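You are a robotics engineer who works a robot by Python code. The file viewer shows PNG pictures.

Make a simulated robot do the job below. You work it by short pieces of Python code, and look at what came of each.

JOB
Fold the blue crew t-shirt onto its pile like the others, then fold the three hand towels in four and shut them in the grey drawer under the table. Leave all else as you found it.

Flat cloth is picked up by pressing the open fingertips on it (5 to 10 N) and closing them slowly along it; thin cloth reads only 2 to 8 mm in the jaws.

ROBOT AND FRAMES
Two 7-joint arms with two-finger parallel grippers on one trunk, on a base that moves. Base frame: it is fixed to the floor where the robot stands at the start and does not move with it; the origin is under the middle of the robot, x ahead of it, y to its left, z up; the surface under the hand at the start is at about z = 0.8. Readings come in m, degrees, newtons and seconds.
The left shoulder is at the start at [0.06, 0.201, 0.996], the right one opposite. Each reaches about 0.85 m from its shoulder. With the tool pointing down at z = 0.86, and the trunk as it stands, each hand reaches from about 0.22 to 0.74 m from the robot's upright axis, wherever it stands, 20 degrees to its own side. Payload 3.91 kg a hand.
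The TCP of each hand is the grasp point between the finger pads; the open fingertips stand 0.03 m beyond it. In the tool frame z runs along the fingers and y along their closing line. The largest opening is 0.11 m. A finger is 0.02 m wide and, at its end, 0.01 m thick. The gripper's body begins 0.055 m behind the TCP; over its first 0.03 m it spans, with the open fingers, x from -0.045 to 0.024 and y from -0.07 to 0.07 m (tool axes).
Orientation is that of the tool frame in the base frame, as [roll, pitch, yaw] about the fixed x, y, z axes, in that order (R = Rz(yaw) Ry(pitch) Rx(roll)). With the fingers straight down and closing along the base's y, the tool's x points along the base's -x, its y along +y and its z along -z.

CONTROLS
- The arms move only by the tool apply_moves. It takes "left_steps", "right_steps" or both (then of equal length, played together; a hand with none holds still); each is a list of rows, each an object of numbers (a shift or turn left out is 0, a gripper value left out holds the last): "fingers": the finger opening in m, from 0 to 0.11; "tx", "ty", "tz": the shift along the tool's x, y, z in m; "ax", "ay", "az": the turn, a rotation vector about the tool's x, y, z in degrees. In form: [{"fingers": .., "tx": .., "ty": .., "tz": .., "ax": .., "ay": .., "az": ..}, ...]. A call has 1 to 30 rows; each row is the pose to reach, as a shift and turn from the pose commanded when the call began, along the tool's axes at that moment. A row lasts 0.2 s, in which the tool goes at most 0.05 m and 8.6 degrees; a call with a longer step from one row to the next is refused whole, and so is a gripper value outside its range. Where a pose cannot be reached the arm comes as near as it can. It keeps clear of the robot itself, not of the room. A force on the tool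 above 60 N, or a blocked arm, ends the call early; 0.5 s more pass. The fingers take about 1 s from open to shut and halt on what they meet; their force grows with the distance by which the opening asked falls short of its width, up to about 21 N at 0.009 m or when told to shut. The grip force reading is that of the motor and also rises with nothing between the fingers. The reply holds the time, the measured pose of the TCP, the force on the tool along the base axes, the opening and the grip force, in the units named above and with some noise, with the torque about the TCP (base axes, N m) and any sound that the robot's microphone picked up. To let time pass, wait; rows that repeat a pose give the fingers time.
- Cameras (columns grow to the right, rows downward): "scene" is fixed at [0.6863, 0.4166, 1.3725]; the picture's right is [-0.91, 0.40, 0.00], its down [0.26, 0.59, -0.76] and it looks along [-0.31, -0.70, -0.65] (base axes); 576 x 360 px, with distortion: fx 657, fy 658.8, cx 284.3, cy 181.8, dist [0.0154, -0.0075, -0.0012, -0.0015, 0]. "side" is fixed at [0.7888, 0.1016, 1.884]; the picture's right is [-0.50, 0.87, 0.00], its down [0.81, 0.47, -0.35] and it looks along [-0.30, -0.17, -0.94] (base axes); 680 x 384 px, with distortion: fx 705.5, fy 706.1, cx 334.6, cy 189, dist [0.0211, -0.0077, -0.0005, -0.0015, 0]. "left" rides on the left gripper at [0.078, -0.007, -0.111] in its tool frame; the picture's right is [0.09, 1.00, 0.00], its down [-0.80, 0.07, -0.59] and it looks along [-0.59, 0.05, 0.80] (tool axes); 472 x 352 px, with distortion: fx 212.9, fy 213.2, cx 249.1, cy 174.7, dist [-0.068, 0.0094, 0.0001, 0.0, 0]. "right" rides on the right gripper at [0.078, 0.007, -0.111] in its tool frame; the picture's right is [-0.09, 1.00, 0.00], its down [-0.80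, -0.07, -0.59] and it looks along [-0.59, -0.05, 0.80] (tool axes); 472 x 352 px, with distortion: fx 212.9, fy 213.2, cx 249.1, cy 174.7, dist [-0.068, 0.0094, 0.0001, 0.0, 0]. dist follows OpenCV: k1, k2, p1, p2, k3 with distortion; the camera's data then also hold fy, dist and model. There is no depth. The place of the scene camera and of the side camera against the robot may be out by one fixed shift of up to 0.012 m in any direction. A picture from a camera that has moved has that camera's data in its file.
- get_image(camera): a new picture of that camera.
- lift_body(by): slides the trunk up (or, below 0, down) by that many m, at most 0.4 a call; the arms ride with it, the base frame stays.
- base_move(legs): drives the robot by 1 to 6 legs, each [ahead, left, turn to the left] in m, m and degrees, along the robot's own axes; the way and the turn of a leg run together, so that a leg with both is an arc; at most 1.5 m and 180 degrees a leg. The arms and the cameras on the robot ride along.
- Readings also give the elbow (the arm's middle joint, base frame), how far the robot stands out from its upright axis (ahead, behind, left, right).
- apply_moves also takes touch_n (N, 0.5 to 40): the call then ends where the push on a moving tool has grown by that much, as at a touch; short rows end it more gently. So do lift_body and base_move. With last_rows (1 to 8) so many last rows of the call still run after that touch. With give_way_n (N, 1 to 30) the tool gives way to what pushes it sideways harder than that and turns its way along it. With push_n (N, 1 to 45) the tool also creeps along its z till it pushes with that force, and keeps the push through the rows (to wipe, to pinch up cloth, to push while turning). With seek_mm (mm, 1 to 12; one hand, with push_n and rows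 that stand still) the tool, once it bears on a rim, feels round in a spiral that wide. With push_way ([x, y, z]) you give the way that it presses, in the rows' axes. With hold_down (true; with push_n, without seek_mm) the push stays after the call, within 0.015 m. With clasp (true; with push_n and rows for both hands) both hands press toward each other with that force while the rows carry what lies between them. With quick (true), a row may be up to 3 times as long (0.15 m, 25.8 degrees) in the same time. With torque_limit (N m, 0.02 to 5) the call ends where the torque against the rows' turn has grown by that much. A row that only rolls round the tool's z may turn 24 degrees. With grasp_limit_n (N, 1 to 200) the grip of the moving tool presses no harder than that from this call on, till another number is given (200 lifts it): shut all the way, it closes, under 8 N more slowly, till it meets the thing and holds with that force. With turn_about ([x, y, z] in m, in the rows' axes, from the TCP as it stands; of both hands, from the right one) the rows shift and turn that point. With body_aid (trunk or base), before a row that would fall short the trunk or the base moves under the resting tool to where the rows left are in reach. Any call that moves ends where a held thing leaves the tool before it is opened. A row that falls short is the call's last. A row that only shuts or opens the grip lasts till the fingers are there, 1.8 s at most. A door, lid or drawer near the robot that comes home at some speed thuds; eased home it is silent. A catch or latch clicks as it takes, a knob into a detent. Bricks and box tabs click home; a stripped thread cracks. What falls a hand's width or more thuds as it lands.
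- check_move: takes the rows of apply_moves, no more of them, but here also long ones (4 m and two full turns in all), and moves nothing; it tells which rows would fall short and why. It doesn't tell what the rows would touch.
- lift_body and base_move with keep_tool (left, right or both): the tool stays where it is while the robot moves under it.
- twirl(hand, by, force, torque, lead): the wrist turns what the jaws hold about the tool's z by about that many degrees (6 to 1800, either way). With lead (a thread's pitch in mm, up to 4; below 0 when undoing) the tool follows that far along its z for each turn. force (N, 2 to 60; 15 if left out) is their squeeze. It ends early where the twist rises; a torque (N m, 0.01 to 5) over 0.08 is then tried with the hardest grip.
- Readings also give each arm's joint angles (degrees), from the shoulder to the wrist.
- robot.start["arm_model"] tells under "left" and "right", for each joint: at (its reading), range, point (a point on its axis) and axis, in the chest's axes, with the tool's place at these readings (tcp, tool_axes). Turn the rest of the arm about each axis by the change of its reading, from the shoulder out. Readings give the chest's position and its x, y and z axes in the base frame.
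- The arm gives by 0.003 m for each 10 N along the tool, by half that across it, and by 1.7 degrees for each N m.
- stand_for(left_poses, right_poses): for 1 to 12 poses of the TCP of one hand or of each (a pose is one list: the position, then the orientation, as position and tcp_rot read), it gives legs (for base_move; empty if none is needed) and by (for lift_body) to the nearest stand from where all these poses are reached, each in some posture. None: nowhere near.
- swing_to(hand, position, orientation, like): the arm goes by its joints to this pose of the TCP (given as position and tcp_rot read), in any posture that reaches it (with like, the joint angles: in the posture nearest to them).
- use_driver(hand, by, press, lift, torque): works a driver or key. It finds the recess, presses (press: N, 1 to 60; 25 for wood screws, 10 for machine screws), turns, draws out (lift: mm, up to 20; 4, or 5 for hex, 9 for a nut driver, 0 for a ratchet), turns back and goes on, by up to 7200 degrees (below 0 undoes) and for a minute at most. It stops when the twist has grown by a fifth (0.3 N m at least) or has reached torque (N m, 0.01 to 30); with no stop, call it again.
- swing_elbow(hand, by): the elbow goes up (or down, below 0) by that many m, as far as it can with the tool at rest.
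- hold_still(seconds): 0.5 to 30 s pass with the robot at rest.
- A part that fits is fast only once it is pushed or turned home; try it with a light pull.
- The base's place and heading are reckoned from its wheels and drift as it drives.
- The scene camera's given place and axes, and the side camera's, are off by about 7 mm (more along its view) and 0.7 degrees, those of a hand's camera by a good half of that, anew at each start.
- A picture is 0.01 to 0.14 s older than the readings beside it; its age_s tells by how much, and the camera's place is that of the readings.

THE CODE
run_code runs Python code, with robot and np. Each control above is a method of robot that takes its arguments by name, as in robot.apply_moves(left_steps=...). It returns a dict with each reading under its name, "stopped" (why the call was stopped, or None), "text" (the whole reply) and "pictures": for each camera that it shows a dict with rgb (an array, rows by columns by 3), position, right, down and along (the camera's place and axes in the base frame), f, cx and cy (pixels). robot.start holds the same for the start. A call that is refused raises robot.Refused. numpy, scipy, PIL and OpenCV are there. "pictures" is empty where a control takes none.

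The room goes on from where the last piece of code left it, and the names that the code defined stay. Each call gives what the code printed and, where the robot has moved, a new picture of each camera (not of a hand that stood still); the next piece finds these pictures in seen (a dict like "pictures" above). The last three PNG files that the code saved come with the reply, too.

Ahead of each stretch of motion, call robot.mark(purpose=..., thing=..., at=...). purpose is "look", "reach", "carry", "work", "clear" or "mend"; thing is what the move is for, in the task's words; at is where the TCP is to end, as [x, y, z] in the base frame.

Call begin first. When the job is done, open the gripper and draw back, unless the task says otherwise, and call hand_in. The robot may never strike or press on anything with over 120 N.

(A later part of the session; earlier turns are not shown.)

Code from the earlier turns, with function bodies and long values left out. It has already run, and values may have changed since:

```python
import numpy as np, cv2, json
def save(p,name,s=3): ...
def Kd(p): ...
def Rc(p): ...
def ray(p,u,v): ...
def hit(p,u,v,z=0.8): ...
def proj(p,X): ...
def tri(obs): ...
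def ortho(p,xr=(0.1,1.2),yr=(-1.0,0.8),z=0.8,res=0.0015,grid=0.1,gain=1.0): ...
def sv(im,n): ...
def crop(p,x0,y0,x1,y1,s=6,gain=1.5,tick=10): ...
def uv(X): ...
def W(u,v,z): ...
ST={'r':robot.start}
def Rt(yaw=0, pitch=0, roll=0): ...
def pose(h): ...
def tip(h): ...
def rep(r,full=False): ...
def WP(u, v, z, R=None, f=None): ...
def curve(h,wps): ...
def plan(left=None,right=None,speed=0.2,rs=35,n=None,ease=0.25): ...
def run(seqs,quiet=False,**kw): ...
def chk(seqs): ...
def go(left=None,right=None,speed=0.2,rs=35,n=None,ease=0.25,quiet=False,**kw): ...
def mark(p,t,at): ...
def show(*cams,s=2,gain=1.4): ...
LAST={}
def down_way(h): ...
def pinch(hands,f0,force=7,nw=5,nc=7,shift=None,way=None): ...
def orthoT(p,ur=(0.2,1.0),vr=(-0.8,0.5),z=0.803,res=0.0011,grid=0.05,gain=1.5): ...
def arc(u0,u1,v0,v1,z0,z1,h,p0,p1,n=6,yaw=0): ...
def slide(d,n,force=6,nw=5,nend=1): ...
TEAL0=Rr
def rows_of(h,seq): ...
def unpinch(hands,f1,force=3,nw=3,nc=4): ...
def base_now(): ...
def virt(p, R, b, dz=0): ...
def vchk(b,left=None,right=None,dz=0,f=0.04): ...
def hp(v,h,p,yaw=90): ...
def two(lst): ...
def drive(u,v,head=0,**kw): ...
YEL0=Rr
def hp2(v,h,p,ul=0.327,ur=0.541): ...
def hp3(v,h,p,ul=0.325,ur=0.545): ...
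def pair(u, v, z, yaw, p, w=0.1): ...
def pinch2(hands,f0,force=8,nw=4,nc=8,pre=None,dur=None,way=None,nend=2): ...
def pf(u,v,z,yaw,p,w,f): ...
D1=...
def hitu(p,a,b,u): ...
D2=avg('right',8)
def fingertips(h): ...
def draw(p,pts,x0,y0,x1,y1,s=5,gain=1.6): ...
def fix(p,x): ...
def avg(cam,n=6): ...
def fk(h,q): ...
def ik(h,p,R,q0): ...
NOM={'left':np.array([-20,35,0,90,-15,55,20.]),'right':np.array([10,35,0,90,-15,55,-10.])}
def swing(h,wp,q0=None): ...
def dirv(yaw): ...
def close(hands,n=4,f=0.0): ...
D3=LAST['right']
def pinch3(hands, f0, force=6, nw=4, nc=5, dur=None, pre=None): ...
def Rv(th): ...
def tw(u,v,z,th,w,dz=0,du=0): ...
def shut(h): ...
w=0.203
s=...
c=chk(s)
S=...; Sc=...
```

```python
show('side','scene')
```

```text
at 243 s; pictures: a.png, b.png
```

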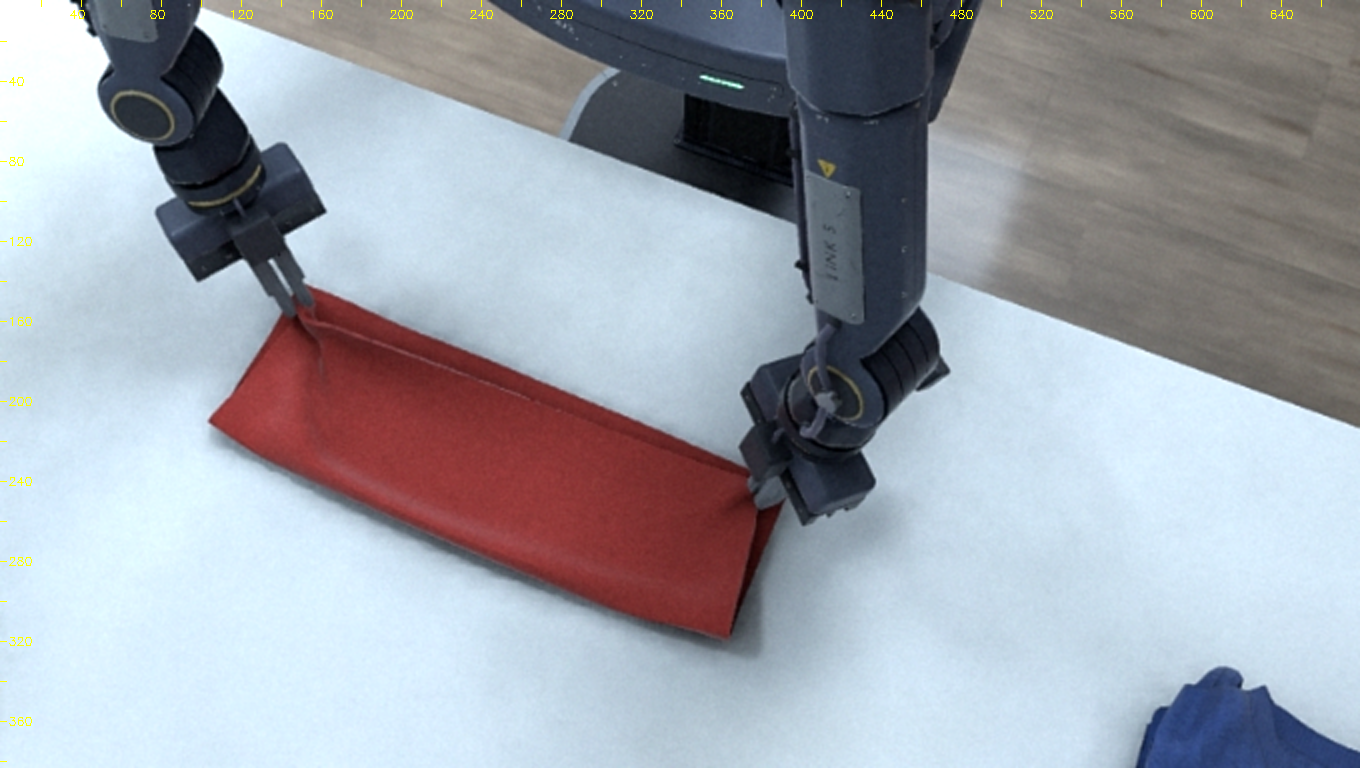

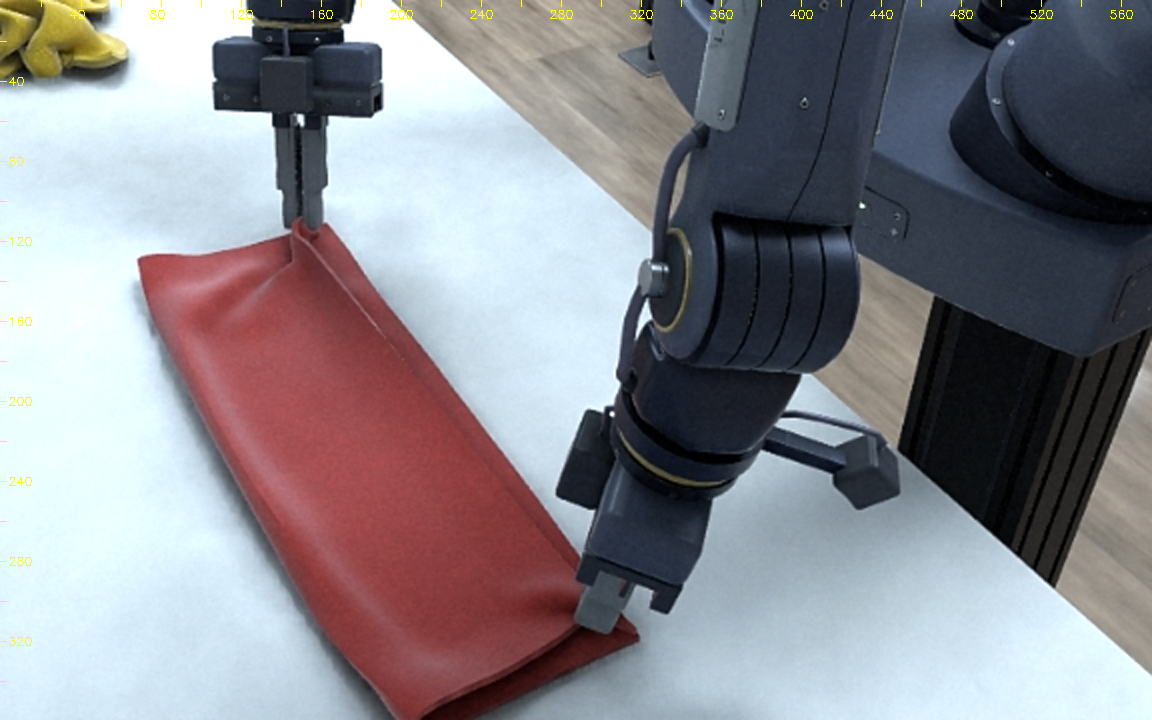

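```python
import time
sv(orthoT(LAST['side'],(0.38,0.68),(-0.56,0.04),0.808,0.0005,0.05),'a.png')
p=avg('left',2);sv(crop(p,0,0,472,352,2,1.4,20),'b.png')
p=avg('right',2);sv(crop(p,0,0,472,352,2,1.4,20),'c.png')
print(NOM)
```

```text
{'left': array([-20.,  35.,   0.,  90., -15.,  55.,  20.]), 'right': array([ 10.,  35.,   0.,  90., -15.,  55., -10.])}
at 243 s; pictures: a.png, b.png, c.png
```

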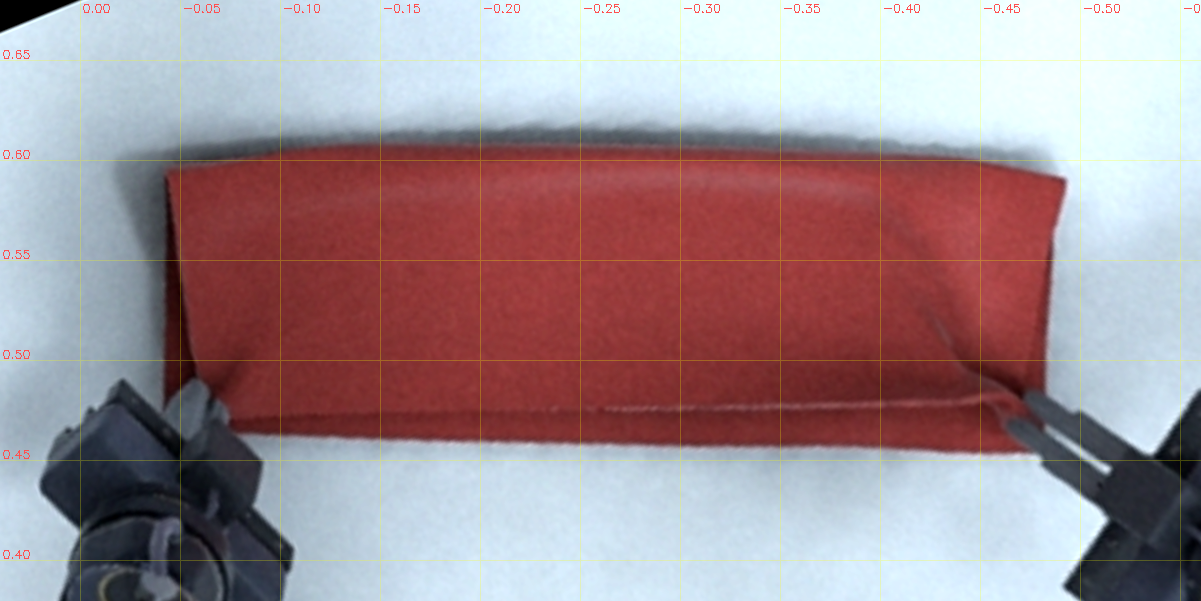

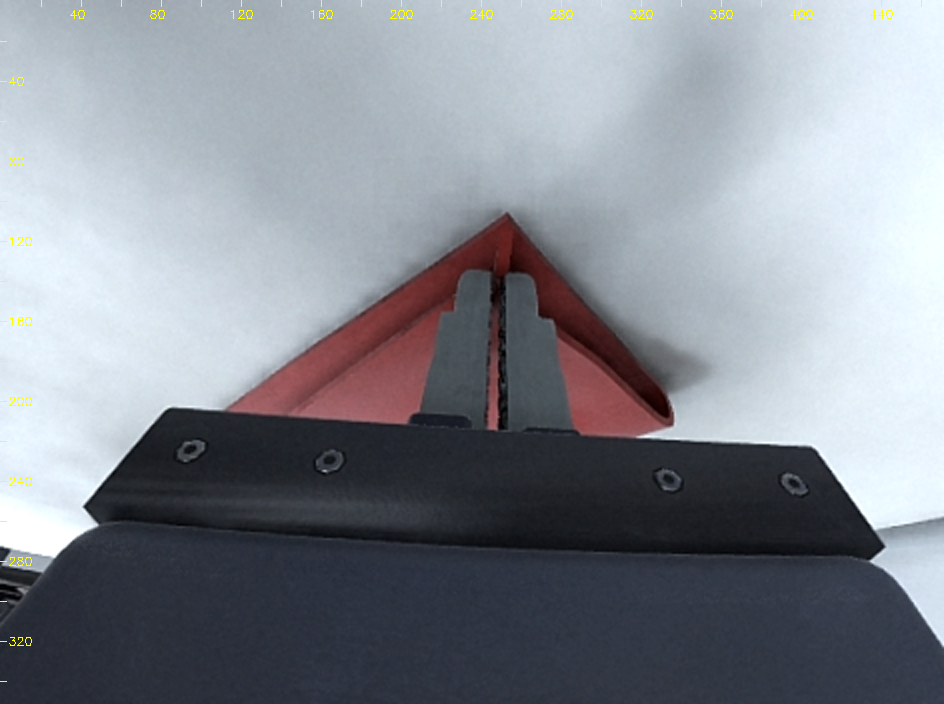

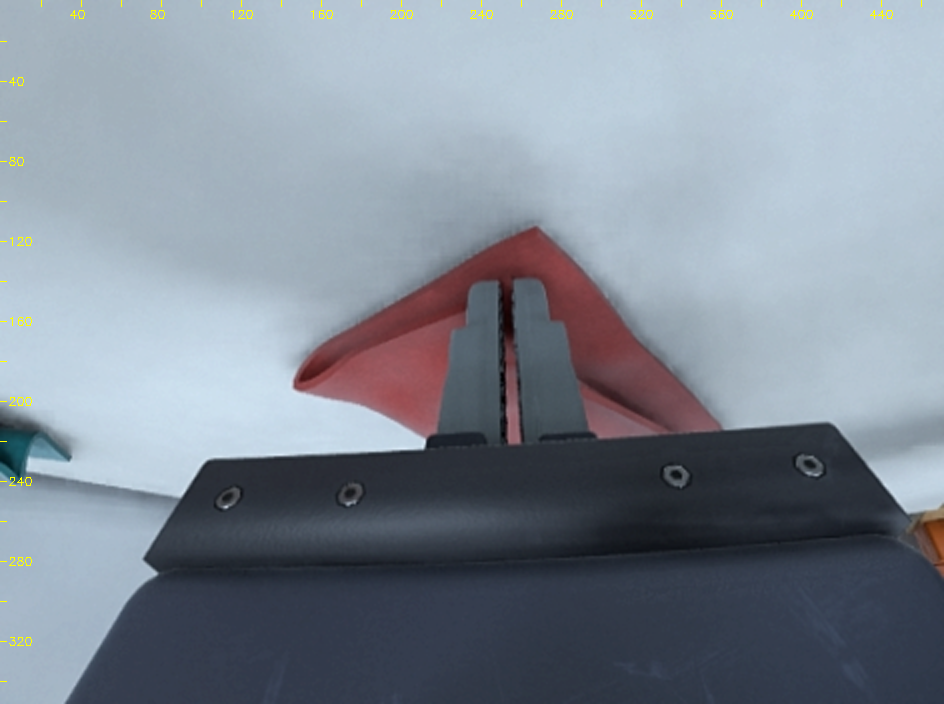

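```python
def sheet(ps,s=1.5,gain=1.4,cols=2):
    ims=[crop(p,0,0,472,352,2,gain,20) for p in ps]
    ims=[cv2.resize(i,None,fx=s/2,fy=s/2,interpolation=cv2.INTER_AREA) for i in ims]
    while len(ims)%cols: ims.append(np.zeros_like(ims[0]))
    return np.vstack([np.hstack(ims[i:i+cols]) for i in range(0,len(ims),cols)])
for n in ['TEAL0','YEL0','D1','D2','D3']: print(n,globals()[n]['rgb'].shape,uv(np.array(globals()[n]['position'])))
sv(sheet([TEAL0,YEL0]),'a.png');sv(sheet([D1,D2,D3]),'b.png')
```

```text
TEAL0 (352, 472, 3) [ 0.5496 -0.464   0.9243]
YEL0 (352, 472, 3) [ 0.4532 -0.5966  1.0287]
D1 (352, 472, 3) [-0.0273 -0.2255  0.944 ]
D2 (352, 472, 3) [-0.0224 -0.7919  0.9432]
D3 (352, 472, 3) [ 0.2679 -0.5373  1.0027]
at 243 s; pictures: a.png, b.png
```

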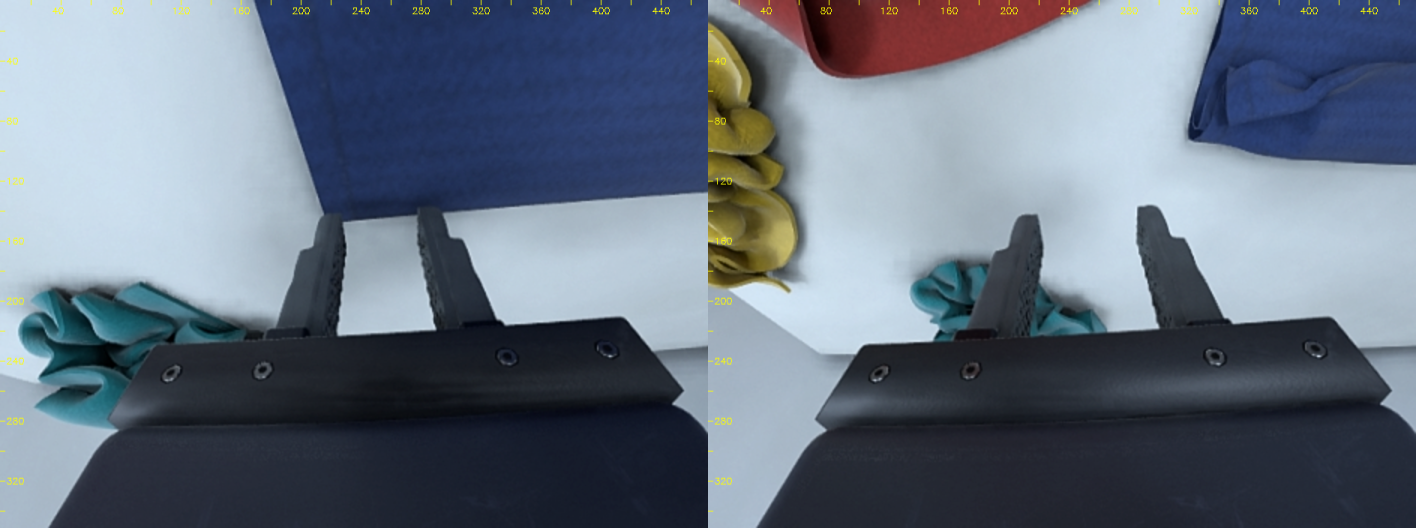

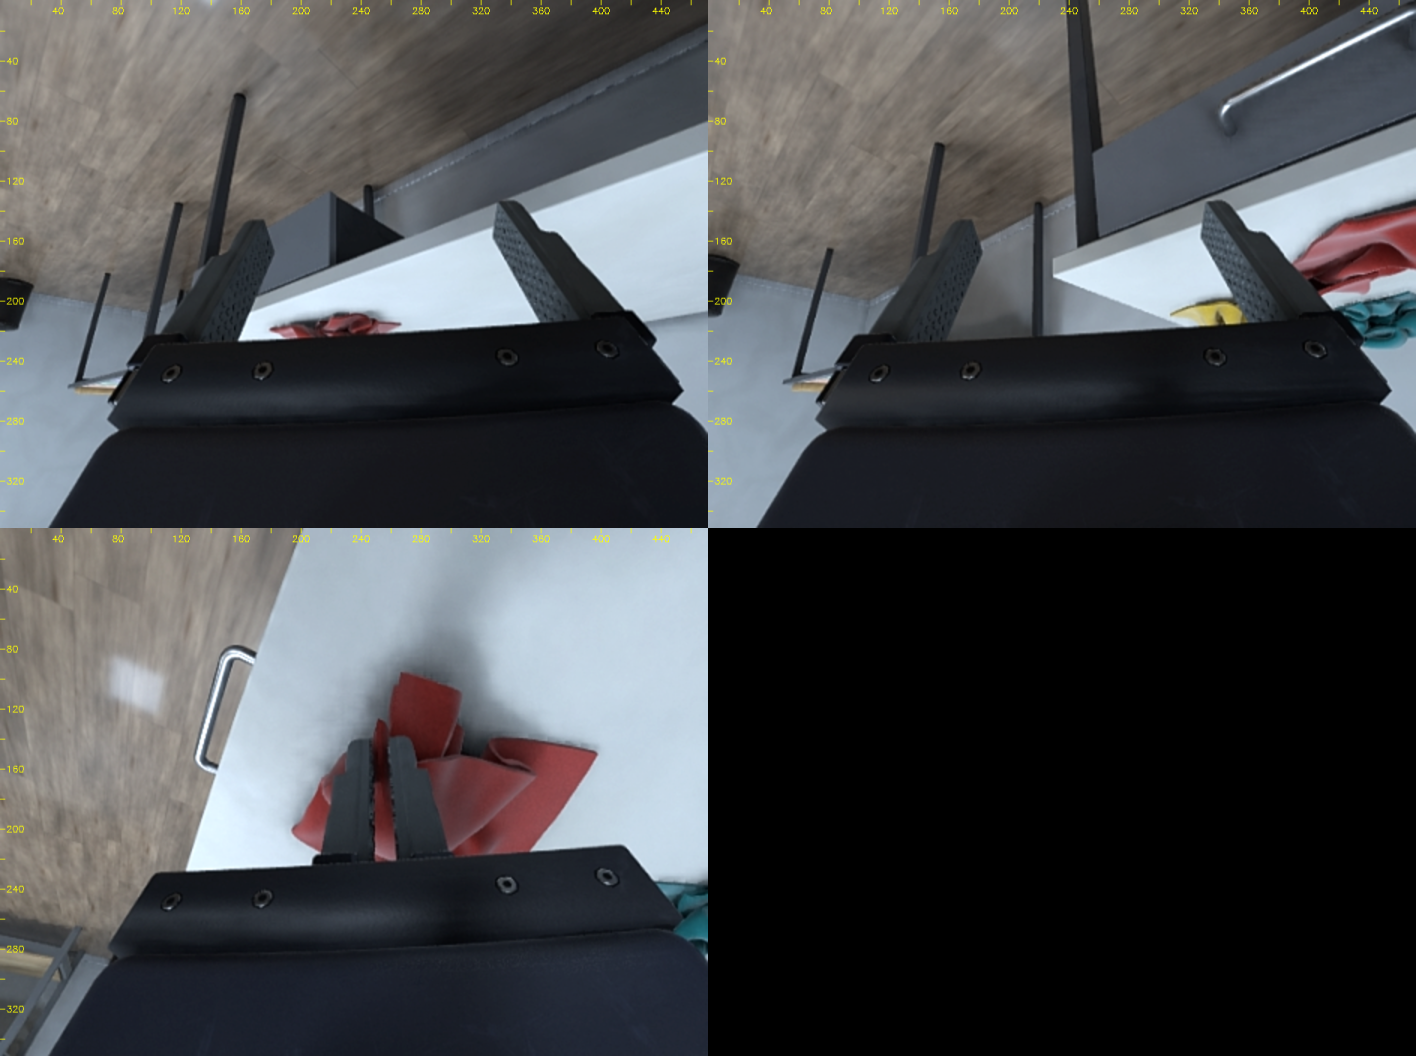

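```python
print('housing back-bottom corner',uv(hit(D1,271,158,0.643)),'front-bottom',uv(hit(D1,220,128,0.643)))
def vik(h,wps,b,dz=0,q0=None):
    q=NOM[h] if q0 is None else np.array(q0,float)
    for p,R,_ in wps:
        pp,RR=virt(p-0.03*R[:,2],R,b,dz);q,e=ik(h,pp,RR,q);pts=fk(h,q)[2]
        print('   ',uv(p),q.round(),'err %.1f'%e,'elbow z %.2f'%(pts[3][2]+dz))
for b in [(0.012,-0.267,0.5),(-0.05,-0.267,-30)]:
  for yaw,ro in [(90,-50),(-90,50)]:
    print(b,yaw)
    wps=[WP(0.15,-0.74,0.8,Rt(yaw,0,ro)),WP(0.215,-0.74,0.71,Rt(yaw,0,ro)),WP(0.06,-0.74,0.71,Rt(yaw,0,ro)),WP(-0.09,-0.74,0.71,Rt(yaw,0,ro))]
    vik('right',wps,b)
  print(b,'lay')
  for u in (0.03,0.16):
    vik('right',[WP(u,-0.9,0.95,Rt(0,0,-30)),WP(u,-0.8,0.78,Rt(0,0,-30)),WP(u,-0.71,0.67,Rt(0,0,-30))],b)
```

```text
housing back-bottom corner [ 0.4629 -0.5224  0.643 ] front-bottom [ 0.2551 -0.526   0.643 ]
(0.012, -0.267, 0.5) 90
    [ 0.15 -0.74  0.8 ] [ 102.   44.   -9.  119. -102.  -61.  -97.] err 0.0 elbow z 1.26
    [ 0.215 -0.74   0.71 ] [  93.   60.   -6.  111.  -85.  -57. -104.] err 0.0 elbow z 1.16
    [ 0.06 -0.74  0.71] [ 112.   63.  -11.  101. -107.  -67.  -99.] err 0.0 elbow z 1.16
    [-0.09 -0.74  0.71] [ 127.   70.  -14.   78. -122.  -81.  -92.] err 0.0 elbow z 1.13
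(0.012, -0.267, 0.5) -90
    [ 0.15 -0.74  0.8 ] [103.  44.  -9. 119.  78.  61. -96.] err 0.0 elbow z 1.26
    [ 0.215 -0.74   0.71 ] [  93.   60.   -6.  111.   95.   57. -104.] err 0.0 elbow z 1.16
    [ 0.06 -0.74  0.71] [112.  63. -11. 101.  72.  67. -99.] err 0.0 elbow z 1.16
    [-0.09 -0.74  0.71] [127.  70. -14.  78.  58.  80. -92.] err 0.0 elbow z 1.13
(0.012, -0.267, 0.5) lay
    [ 0.03 -0.9   0.95] [  81.    5.  -21.  122. -110.  -11.   15.] err 0.0 elbow z 1.41
    [ 0.03 -0.8   0.78] [ 129.   43.   36.  135. -164.   42.   53.] err 12.6 elbow z 1.28
    [ 0.03 -0.71  0.67] [ 129.   74.   34.  131. -164.   64.   41.] err 38.3 elbow z 1.11
    [ 0.16 -0.9   0.95] [ 61.   6. -14. 120. -66.  12. -13.] err 0.0 elbow z 1.41
    [ 0.16 -0.8   0.78] [  68.   38.   -5.  133. -161.   41.   90.] err 0.0 elbow z 1.29
    [ 0.16 -0.71  0.67] [  62.   70.   -4.  130. -162.   67.  104.] err 0.0 elbow z 1.12
(-0.05, -0.267, -30) 90
    [ 0.15 -0.74  0.8 ] [  55.   48.    4.  123.  -74.  -36. -103.] err 0.0 elbow z 1.25
    [ 0.215 -0.74   0.71 ] [  48.   67.    5.  108.  -62.  -36. -112.] err 0.0 elbow z 1.15
    [ 0.06 -0.74  0.71] [  69.   61.   -1.  113.  -88.  -43. -107.] err 0.0 elbow z 1.16
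    [-0.09 -0.74  0.71] [  87.   59.   -8.  104. -114.  -54.  -97.] err 0.0 elbow z 1.17
(-0.05, -0.267, -30) -90
    [ 0.15 -0.74  0.8 ] [  45.   48.   -7.  123.  107.   44. -100.] err 0.0 elbow z 1.26
    [ 0.215 -0.74   0.71 ] [  40.   67.   -5.  108.  119.   43. -105.] err 0.0 elbow z 1.17
    [ 0.06 -0.74  0.71] [  61.   62.  -11.  113.   96.   51. -106.] err 0.0 elbow z 1.17
    [-0.09 -0.74  0.71] [  80.   60.  -17.  104.   72.   61. -100.] err 0.0 elbow z 1.16
(-0.05, -0.267, -30) lay
    [ 0.03 -0.9   0.95] [ 28.  15.  -6. 118. -79.  26.   2.] err 0.0 elbow z 1.40
    [ 0.03 -0.8   0.78] [  33.   46.   -2.  131. -144.   45.   76.] err 0.0 elbow z 1.28
    [ 0.03 -0.71  0.67] [  30.   77.   -4.  127. -152.   66.   96.] err 0.0 elbow z 1.12
    [ 0.16 -0.9   0.95] [ 13.  28.  -5. 104. -69.  38.   4.] err 0.0 elbow z 1.38
    [ 0.16 -0.8   0.78] [  11.   53.   -5.  115. -114.   39.   63.] err 0.0 elbow z 1.28
    [ 0.16 -0.71  0.67] [   6.   76.   -5.  112. -125.   49.   89.] err 0.0 elbow z 1.17
at 243 s; pictures: none, as the robot has not moved
```

```python
X,e=tri([(LAST['scene'],541,178),(LAST['side'],394,58)]);print('trunk corner',uv(X),e)
mark('work','red hand towel',W(0.461,-0.473,0.844))
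go(left=[WP(0.475,-0.059,0.815)],right=[WP(0.461,-0.473,0.815)],speed=0.05,n=3,quiet=True)
mark('clear','red hand towel',W(0.40,-0.53,0.95))
go(left=[WP(0.475,-0.059,0.817,None,0.02),WP(0.474,-0.058,0.819,None,0.04)],right=[WP(0.461,-0.473,0.817,None,0.02),WP(0.46,-0.474,0.819,None,0.04)],n=4,quiet=True)
s=plan(left=[WP(0.462,-0.045,0.86),WP(0.40,0.03,0.98,Rt(-25,10))],right=[WP(0.45,-0.49,0.86),WP(0.37,-0.58,0.96,Rt(55,20))],speed=0.2)
chk(s);run(s)
show('side','scene','right')
```

```text
trunk corner [ 0.0764 -0.1364  0.7575] [0.04929626421884934, 0.049296264218849146]
6 rows: every row is in reach
t=247.0 stopped=None
  l tip uv [0.4005 0.0308 0.9793] F [-0.4, -0.5, 0.4] open 0.04 grip 0.0 q [-51.7, 38.7, -88.1, 119.6, -138.1, -48.2, 96.9]
  r tip uv [ 0.3703 -0.5803  0.9595] F [-0.3, -0.2, -0.1] open 0.0405 grip 0.0 q [-21.9, 13.6, -58.1, 123.1, 24.0, 40.5, -108.2]
   left joints allow a turn about the tool's z of: [290.0, -100.0] | right joints allow a turn about the tool's z of: [320.0, -70.0]
at 247 s; pictures: scene, right, left, side, a.png, b.png, c.png
```

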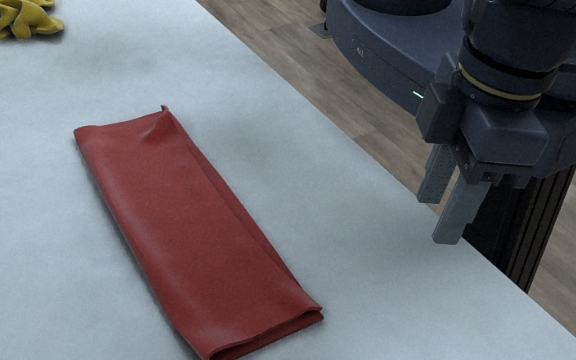

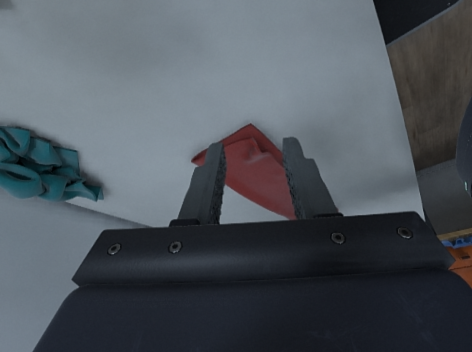

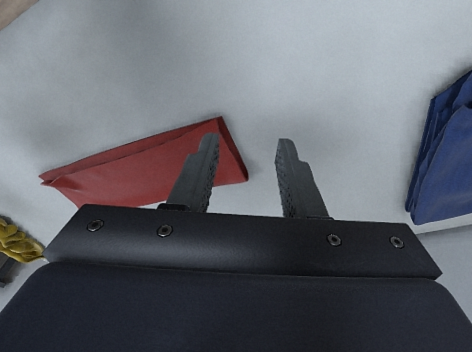

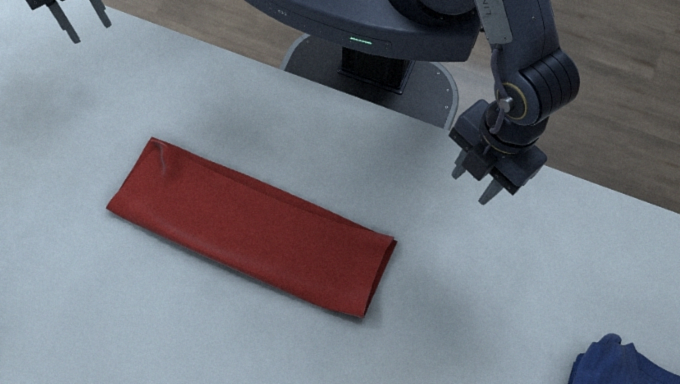

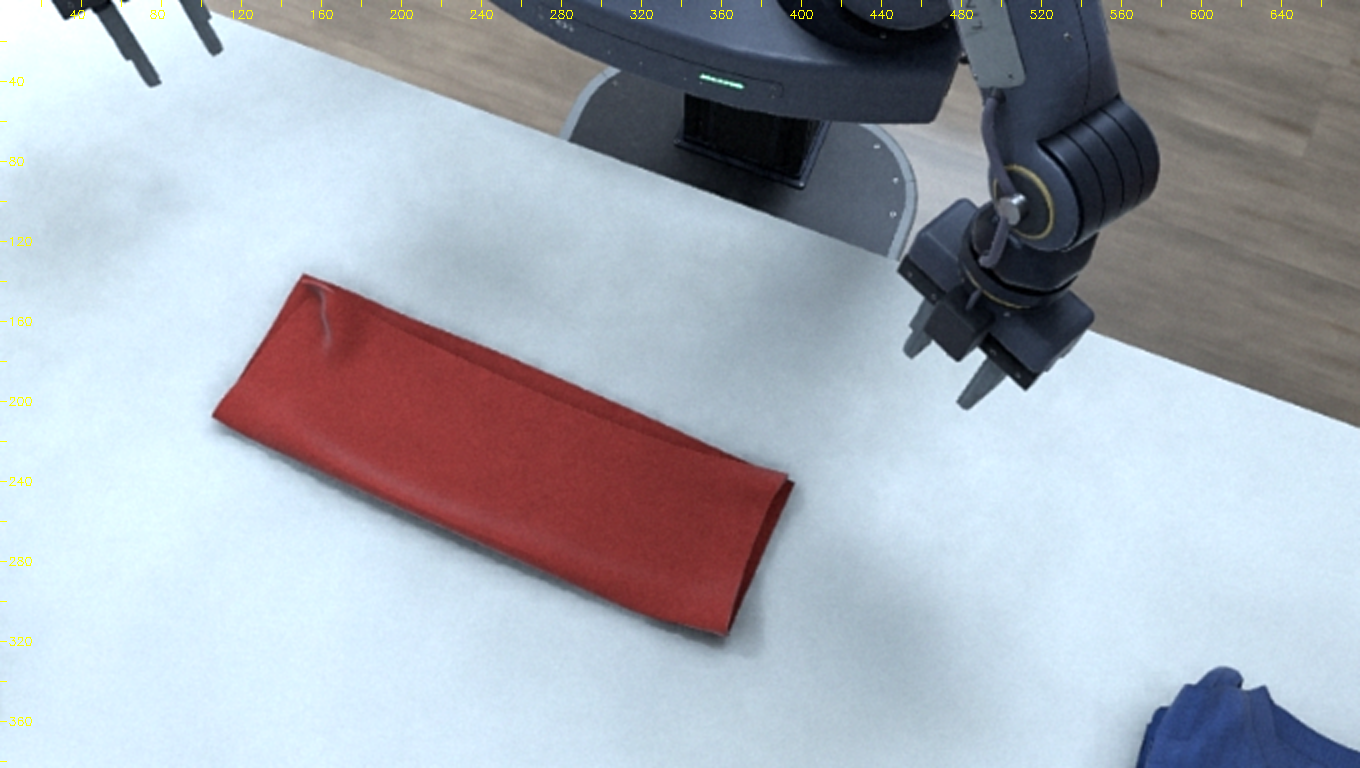

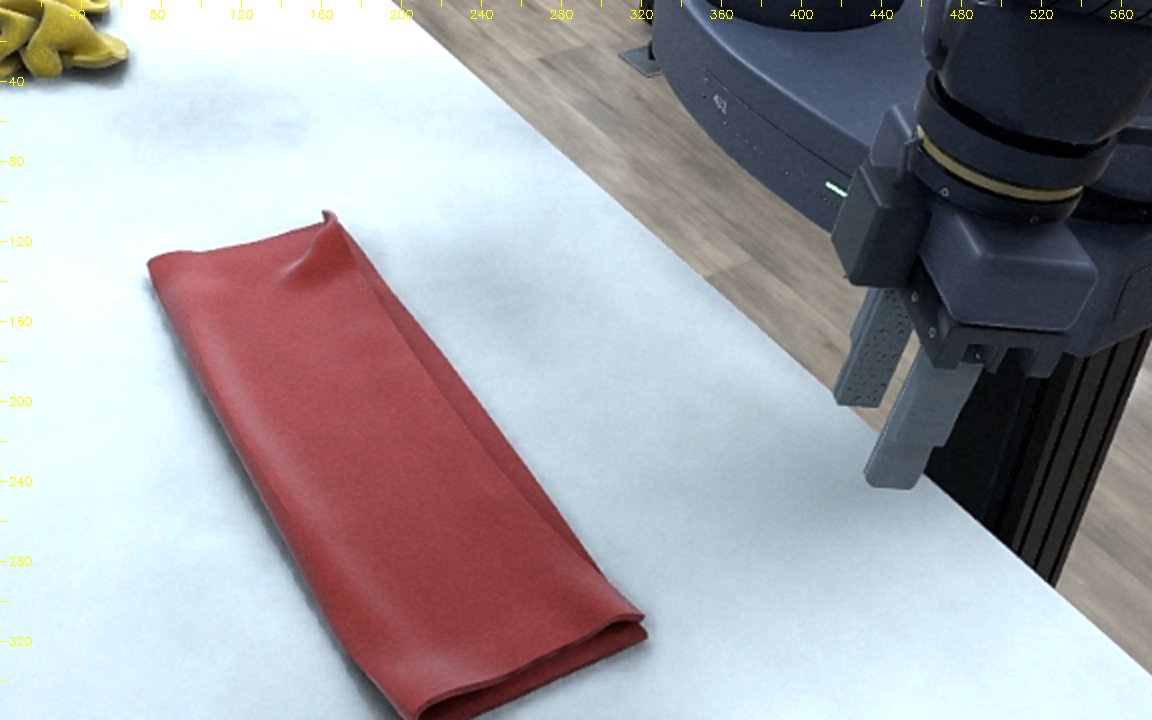

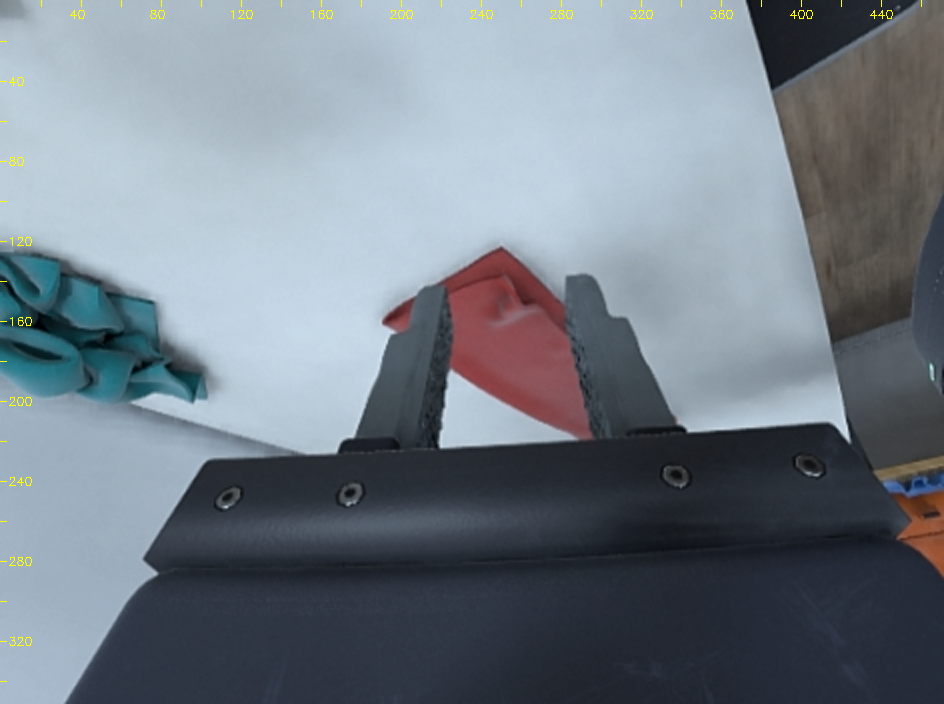

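```python
X,e=tri([(LAST['scene'],541,178),(LAST['side'],467,61)]);print('trunk corner',uv(X),e)
X,e=tri([(LAST['scene'],418,95),(LAST['side'],360,41)]);print('led',uv(X),e)
TEAL1=LAST['right']
sv(orthoT(LAST['side'],(0.38,0.68),(-0.56,0.04),0.808,0.0005,0.05),'a.png')
sv(orthoT(TEAL1,(0.62,1.0),(-0.85,-0.4),0.815,0.0005,0.05),'b.png')
print(ST['r']['stands out'])
```

```text
trunk corner [ 0.1445 -0.0398  0.8634] [0.002378800477654045, 0.0023788004776541167]
led [ 0.2015 -0.2094  0.9054] [0.0019279139154864734, 0.0019279139154864907]
[0.42, 0.29, 0.37, 0.44]
at 247 s; pictures: a.png, b.png
```

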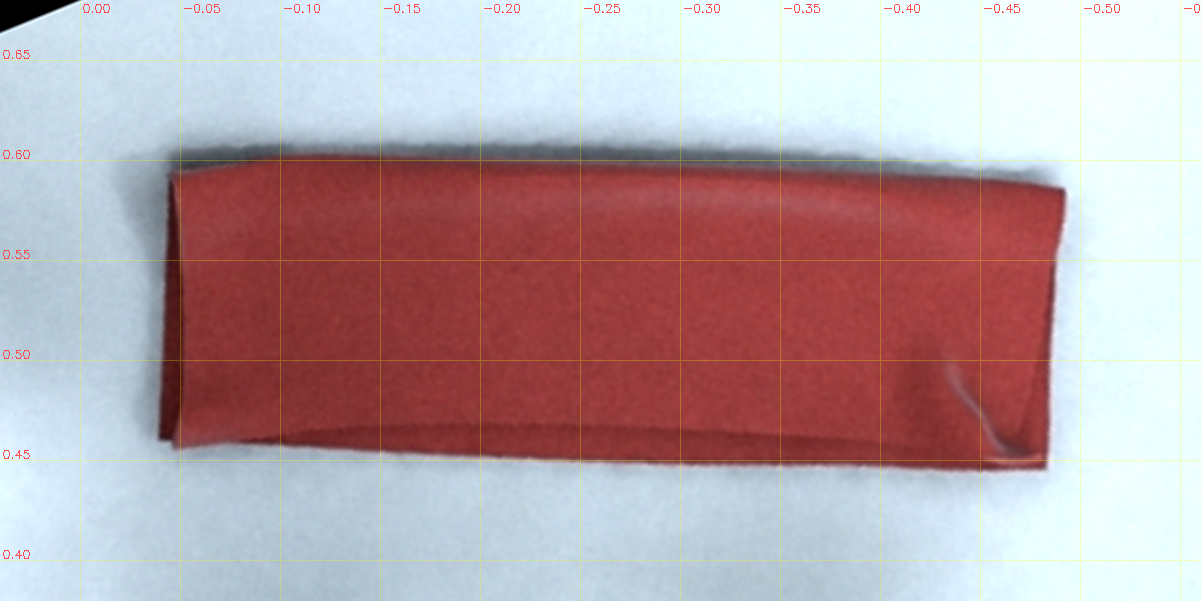

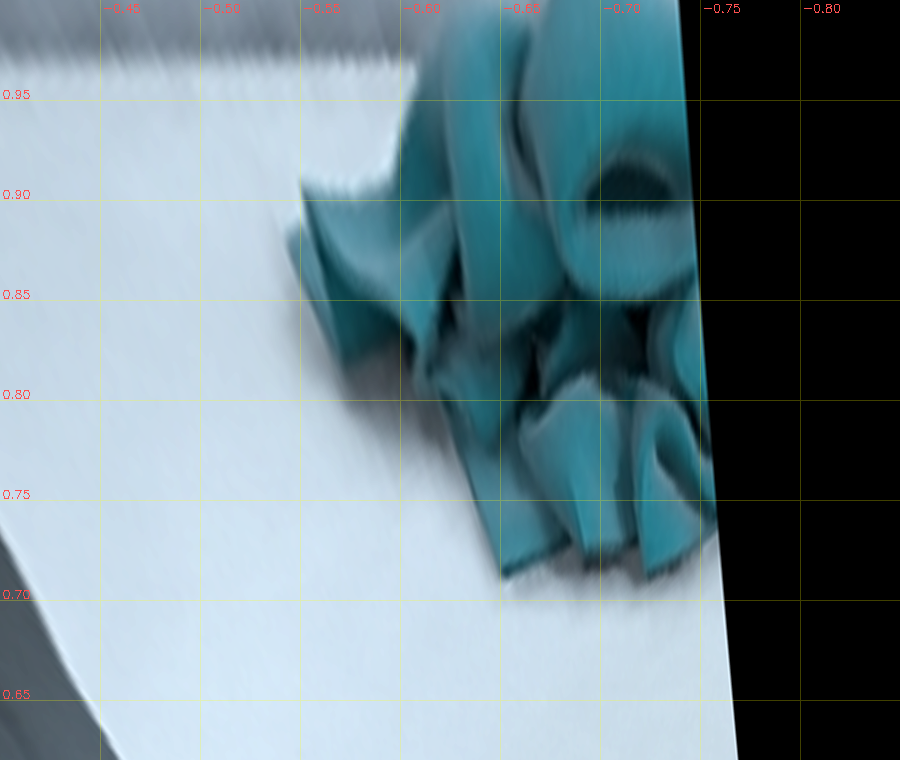

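```python
for b in [(-0.05,-0.28,-45),(-0.07,-0.28,-60),(-0.1,-0.33,-50)]:
  print(b)
  for yaw,ro in [(90,-50),(-90,50)]:
    wps=[WP(0.15,-0.74,0.8,Rt(yaw,0,ro)),WP(0.215,-0.74,0.71,Rt(yaw,0,ro)),WP(-0.09,-0.74,0.71,Rt(yaw,0,ro))]
    vik('right',wps,b,q0=[40,45,0,120,-70,-30,-100] if yaw>0 else [40,45,0,120,100,45,-100]);print()
  print(' left')
  vik('left',[WP(0.525,-0.265,0.81,Rt(0,0,0)),WP(0.5,-0.3,1.08,Rt(0,0,0)),WP(0.15,-0.88,0.95,Rt(0,0,-30)),WP(0.15,-0.8,0.78,Rt(0,0,-30)),WP(0.15,-0.71,0.67,Rt(0,0,-30)),WP(0.02,-0.71,0.67,Rt(0,0,-30))],b)
```

```text
(-0.05, -0.28, -45)
    [ 0.15 -0.74  0.8 ] [  31.   54.    2.  118.  -66.  -33. -103.] err 0.0 elbow z 1.25
    [ 0.215 -0.74   0.71 ] [  26.   73.    3.  102.  -57.  -33. -109.] err 0.0 elbow z 1.15
    [-0.09 -0.74  0.71] [  64.   61.  -11.  108. -106.  -50.  -99.] err 0.0 elbow z 1.17

    [ 0.15 -0.74  0.8 ] [  29.   54.    0.  118.  114.   34. -102.] err 0.0 elbow z 1.25
    [ 0.215 -0.74   0.71 ] [  24.   73.    1.  102.  123.   34. -107.] err 0.0 elbow z 1.16
    [-0.09 -0.74  0.71] [  63.   61.  -12.  108.   75.   51. -100.] err 0.0 elbow z 1.17

 left
    [ 0.525 -0.265  0.81 ] [ 27.  39. -10. 104. -22.  28.  30.] err 0.0 elbow z 1.32
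    [ 0.5  -0.3   1.08] [ 10.   8.  -7.  96. -19.  71.  34.] err 0.0 elbow z 1.42
    [ 0.15 -0.88  0.95] [-43.  73.  -1.  54. -20.  37.  99.] err 0.0 elbow z 1.27
    [ 0.15 -0.8   0.78] [-44.  81. -10.  76. -27.   7. 111.] err 0.0 elbow z 1.23
    [ 0.15 -0.71  0.67] [-47.  93. -17.  88. -11. -16. 102.] err 0.0 elbow z 1.18
    [ 0.02 -0.71  0.67] [-71.  99. -20.  84.  -1. -11. 117.] err 0.0 elbow z 1.17
(-0.07, -0.28, -60)
    [ 0.15 -0.74  0.8 ] [ 11.  62.   5. 107. -69. -25. -93.] err 0.0 elbow z 1.23
    [ 0.215 -0.74   0.71 ] [  7.  81.   5.  89. -64. -24. -96.] err 0.0 elbow z 1.14
    [-0.09 -0.74  0.71] [  43.   65.   -7.  106. -103.  -41.  -94.] err 0.0 elbow z 1.17

    [ 0.15 -0.74  0.8 ] [  9.  62.   3. 107. 111.  27. -92.] err 0.0 elbow z 1.24
    [ 0.215 -0.74   0.71 ] [  6.  81.   3.  89. 116.  26. -94.] err 0.0 elbow z 1.15
    [-0.09 -0.74  0.71] [ 42.  65.  -9. 106.  78.  43. -94.] err 0.0 elbow z 1.17

 left
    [ 0.525 -0.265  0.81 ] [ 48.  33. -11. 105. -11.  26.  14.] err 0.0 elbow z 1.33
    [ 0.5  -0.3   1.08] [ 33.   0.  -7.  98. -16.  69.  24.] err 0.0 elbow z 1.42
    [ 0.15 -0.88  0.95] [-29.  60.  -2.  71. -28.  30. 106.] err 0.0 elbow z 1.31
    [ 0.15 -0.8   0.78] [-35.  73. -18.  89. -22.  -3. 110.] err 0.0 elbow z 1.26
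    [ 0.15 -0.71  0.67] [-34.  88. -22.  98.  -9. -25. 100.] err 0.0 elbow z 1.18
    [ 0.02 -0.71  0.67] [-58.  95. -22.  95.   6. -20. 111.] err 0.0 elbow z 1.18
(-0.1, -0.33, -50)
    [ 0.15 -0.74  0.8 ] [  14.   60.    3.  118.  -45.  -34. -113.] err 0.0 elbow z 1.24
    [ 0.215 -0.74   0.71 ] [  10.   79.    3.  100.  -41.  -33. -114.] err 0.0 elbow z 1.15
    [-0.09 -0.74  0.71] [  52.   65.  -10.  117.  -89.  -45. -115.] err 0.0 elbow z 1.16

    [ 0.15 -0.74  0.8 ] [  12.   60.    1.  118.  134.   35. -111.] err 0.0 elbow z 1.24
    [ 0.215 -0.74   0.71 ] [   8.   79.    1.  100.  138.   34. -112.] err 0.0 elbow z 1.15
    [-0.09 -0.74  0.71] [  51.   65.  -12.  117.   92.   47. -114.] err 0.0 elbow z 1.16

 left
    [ 0.525 -0.265  0.81 ] [ 42.  38. -10.  96. -14.  32.  12.] err 0.0 elbow z 1.31
    [ 0.5  -0.3   1.08] [ 27.   8.  -7.  90. -16.  71.  20.] err 0.0 elbow z 1.41
    [ 0.15 -0.88  0.95] [-34.  60.  -1.  75. -25.  28. 100.] err 0.0 elbow z 1.32
    [ 0.15 -0.8   0.78] [-37.  73. -14.  92. -18.  -4.  99.] err 0.0 elbow z 1.26
    [ 0.15 -0.71  0.67] [-32.  87. -17. 100. -10. -27.  90.] err 0.0 elbow z 1.19
    [ 0.02 -0.71  0.67] [-57.  94. -16. 100.   8. -26.  98.] err 0.0 elbow z 1.18
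at 247 s; pictures: none, as the robot has not moved
```

```python
RH=Rt(-90,0,50)
mark('reach','grey drawer',W(0.12,-0.74,0.80))
drive(-0.07,-0.28,-55)
s=plan(right=[WP(0.02,-0.74,0.87,Rt(-60,5,35),0.036),WP(0.145,-0.74,0.775,RH,0.036)],speed=0.25,rs=40)
r=chk(s)
if 'short' not in r['text']: run(s)
show('right','left','scene')
```

```text
t=249.8 stopped=None
  l tip uv [ 0.3982 -0.4379  0.98  ] F [-1.0, -0.1, 0.4] open 0.04 grip 0.1 q [-51.8, 38.8, -88.2, 119.5, -138.1, -48.3, 96.9]
  r tip uv [-0.1283 -0.7499  0.9596] F [-0.6, -0.1, -0.2] open 0.0405 grip 0.1 q [-21.8, 13.6, -58.1, 123.1, 24.1, 40.5, -108.3]
  base uv [-0.0677 -0.2825  0.    ] head -56.300000000000004
14 rows: every row is in reach
t=253.1 stopped=None
  l tip uv [ 0.3989 -0.4375  0.9798] F [-0.8, 0.3, 0.3] open 0.04 grip 0.0 q [-51.9, 38.6, -88.3, 119.7, -138.1, -48.2, 96.8]
  r tip uv [ 0.1457 -0.7387  0.7748] F [-0.6, 0.6, 0.0] open 0.0375 grip 0.1 q [-2.6, 66.5, -20.3, 108.6, 115.5, 46.7, -85.8]
   right joints allow a turn about the tool's z of: [340.0, -130.0]
at 253 s; pictures: scene, right, left, side, a.png, b.png, c.png
```

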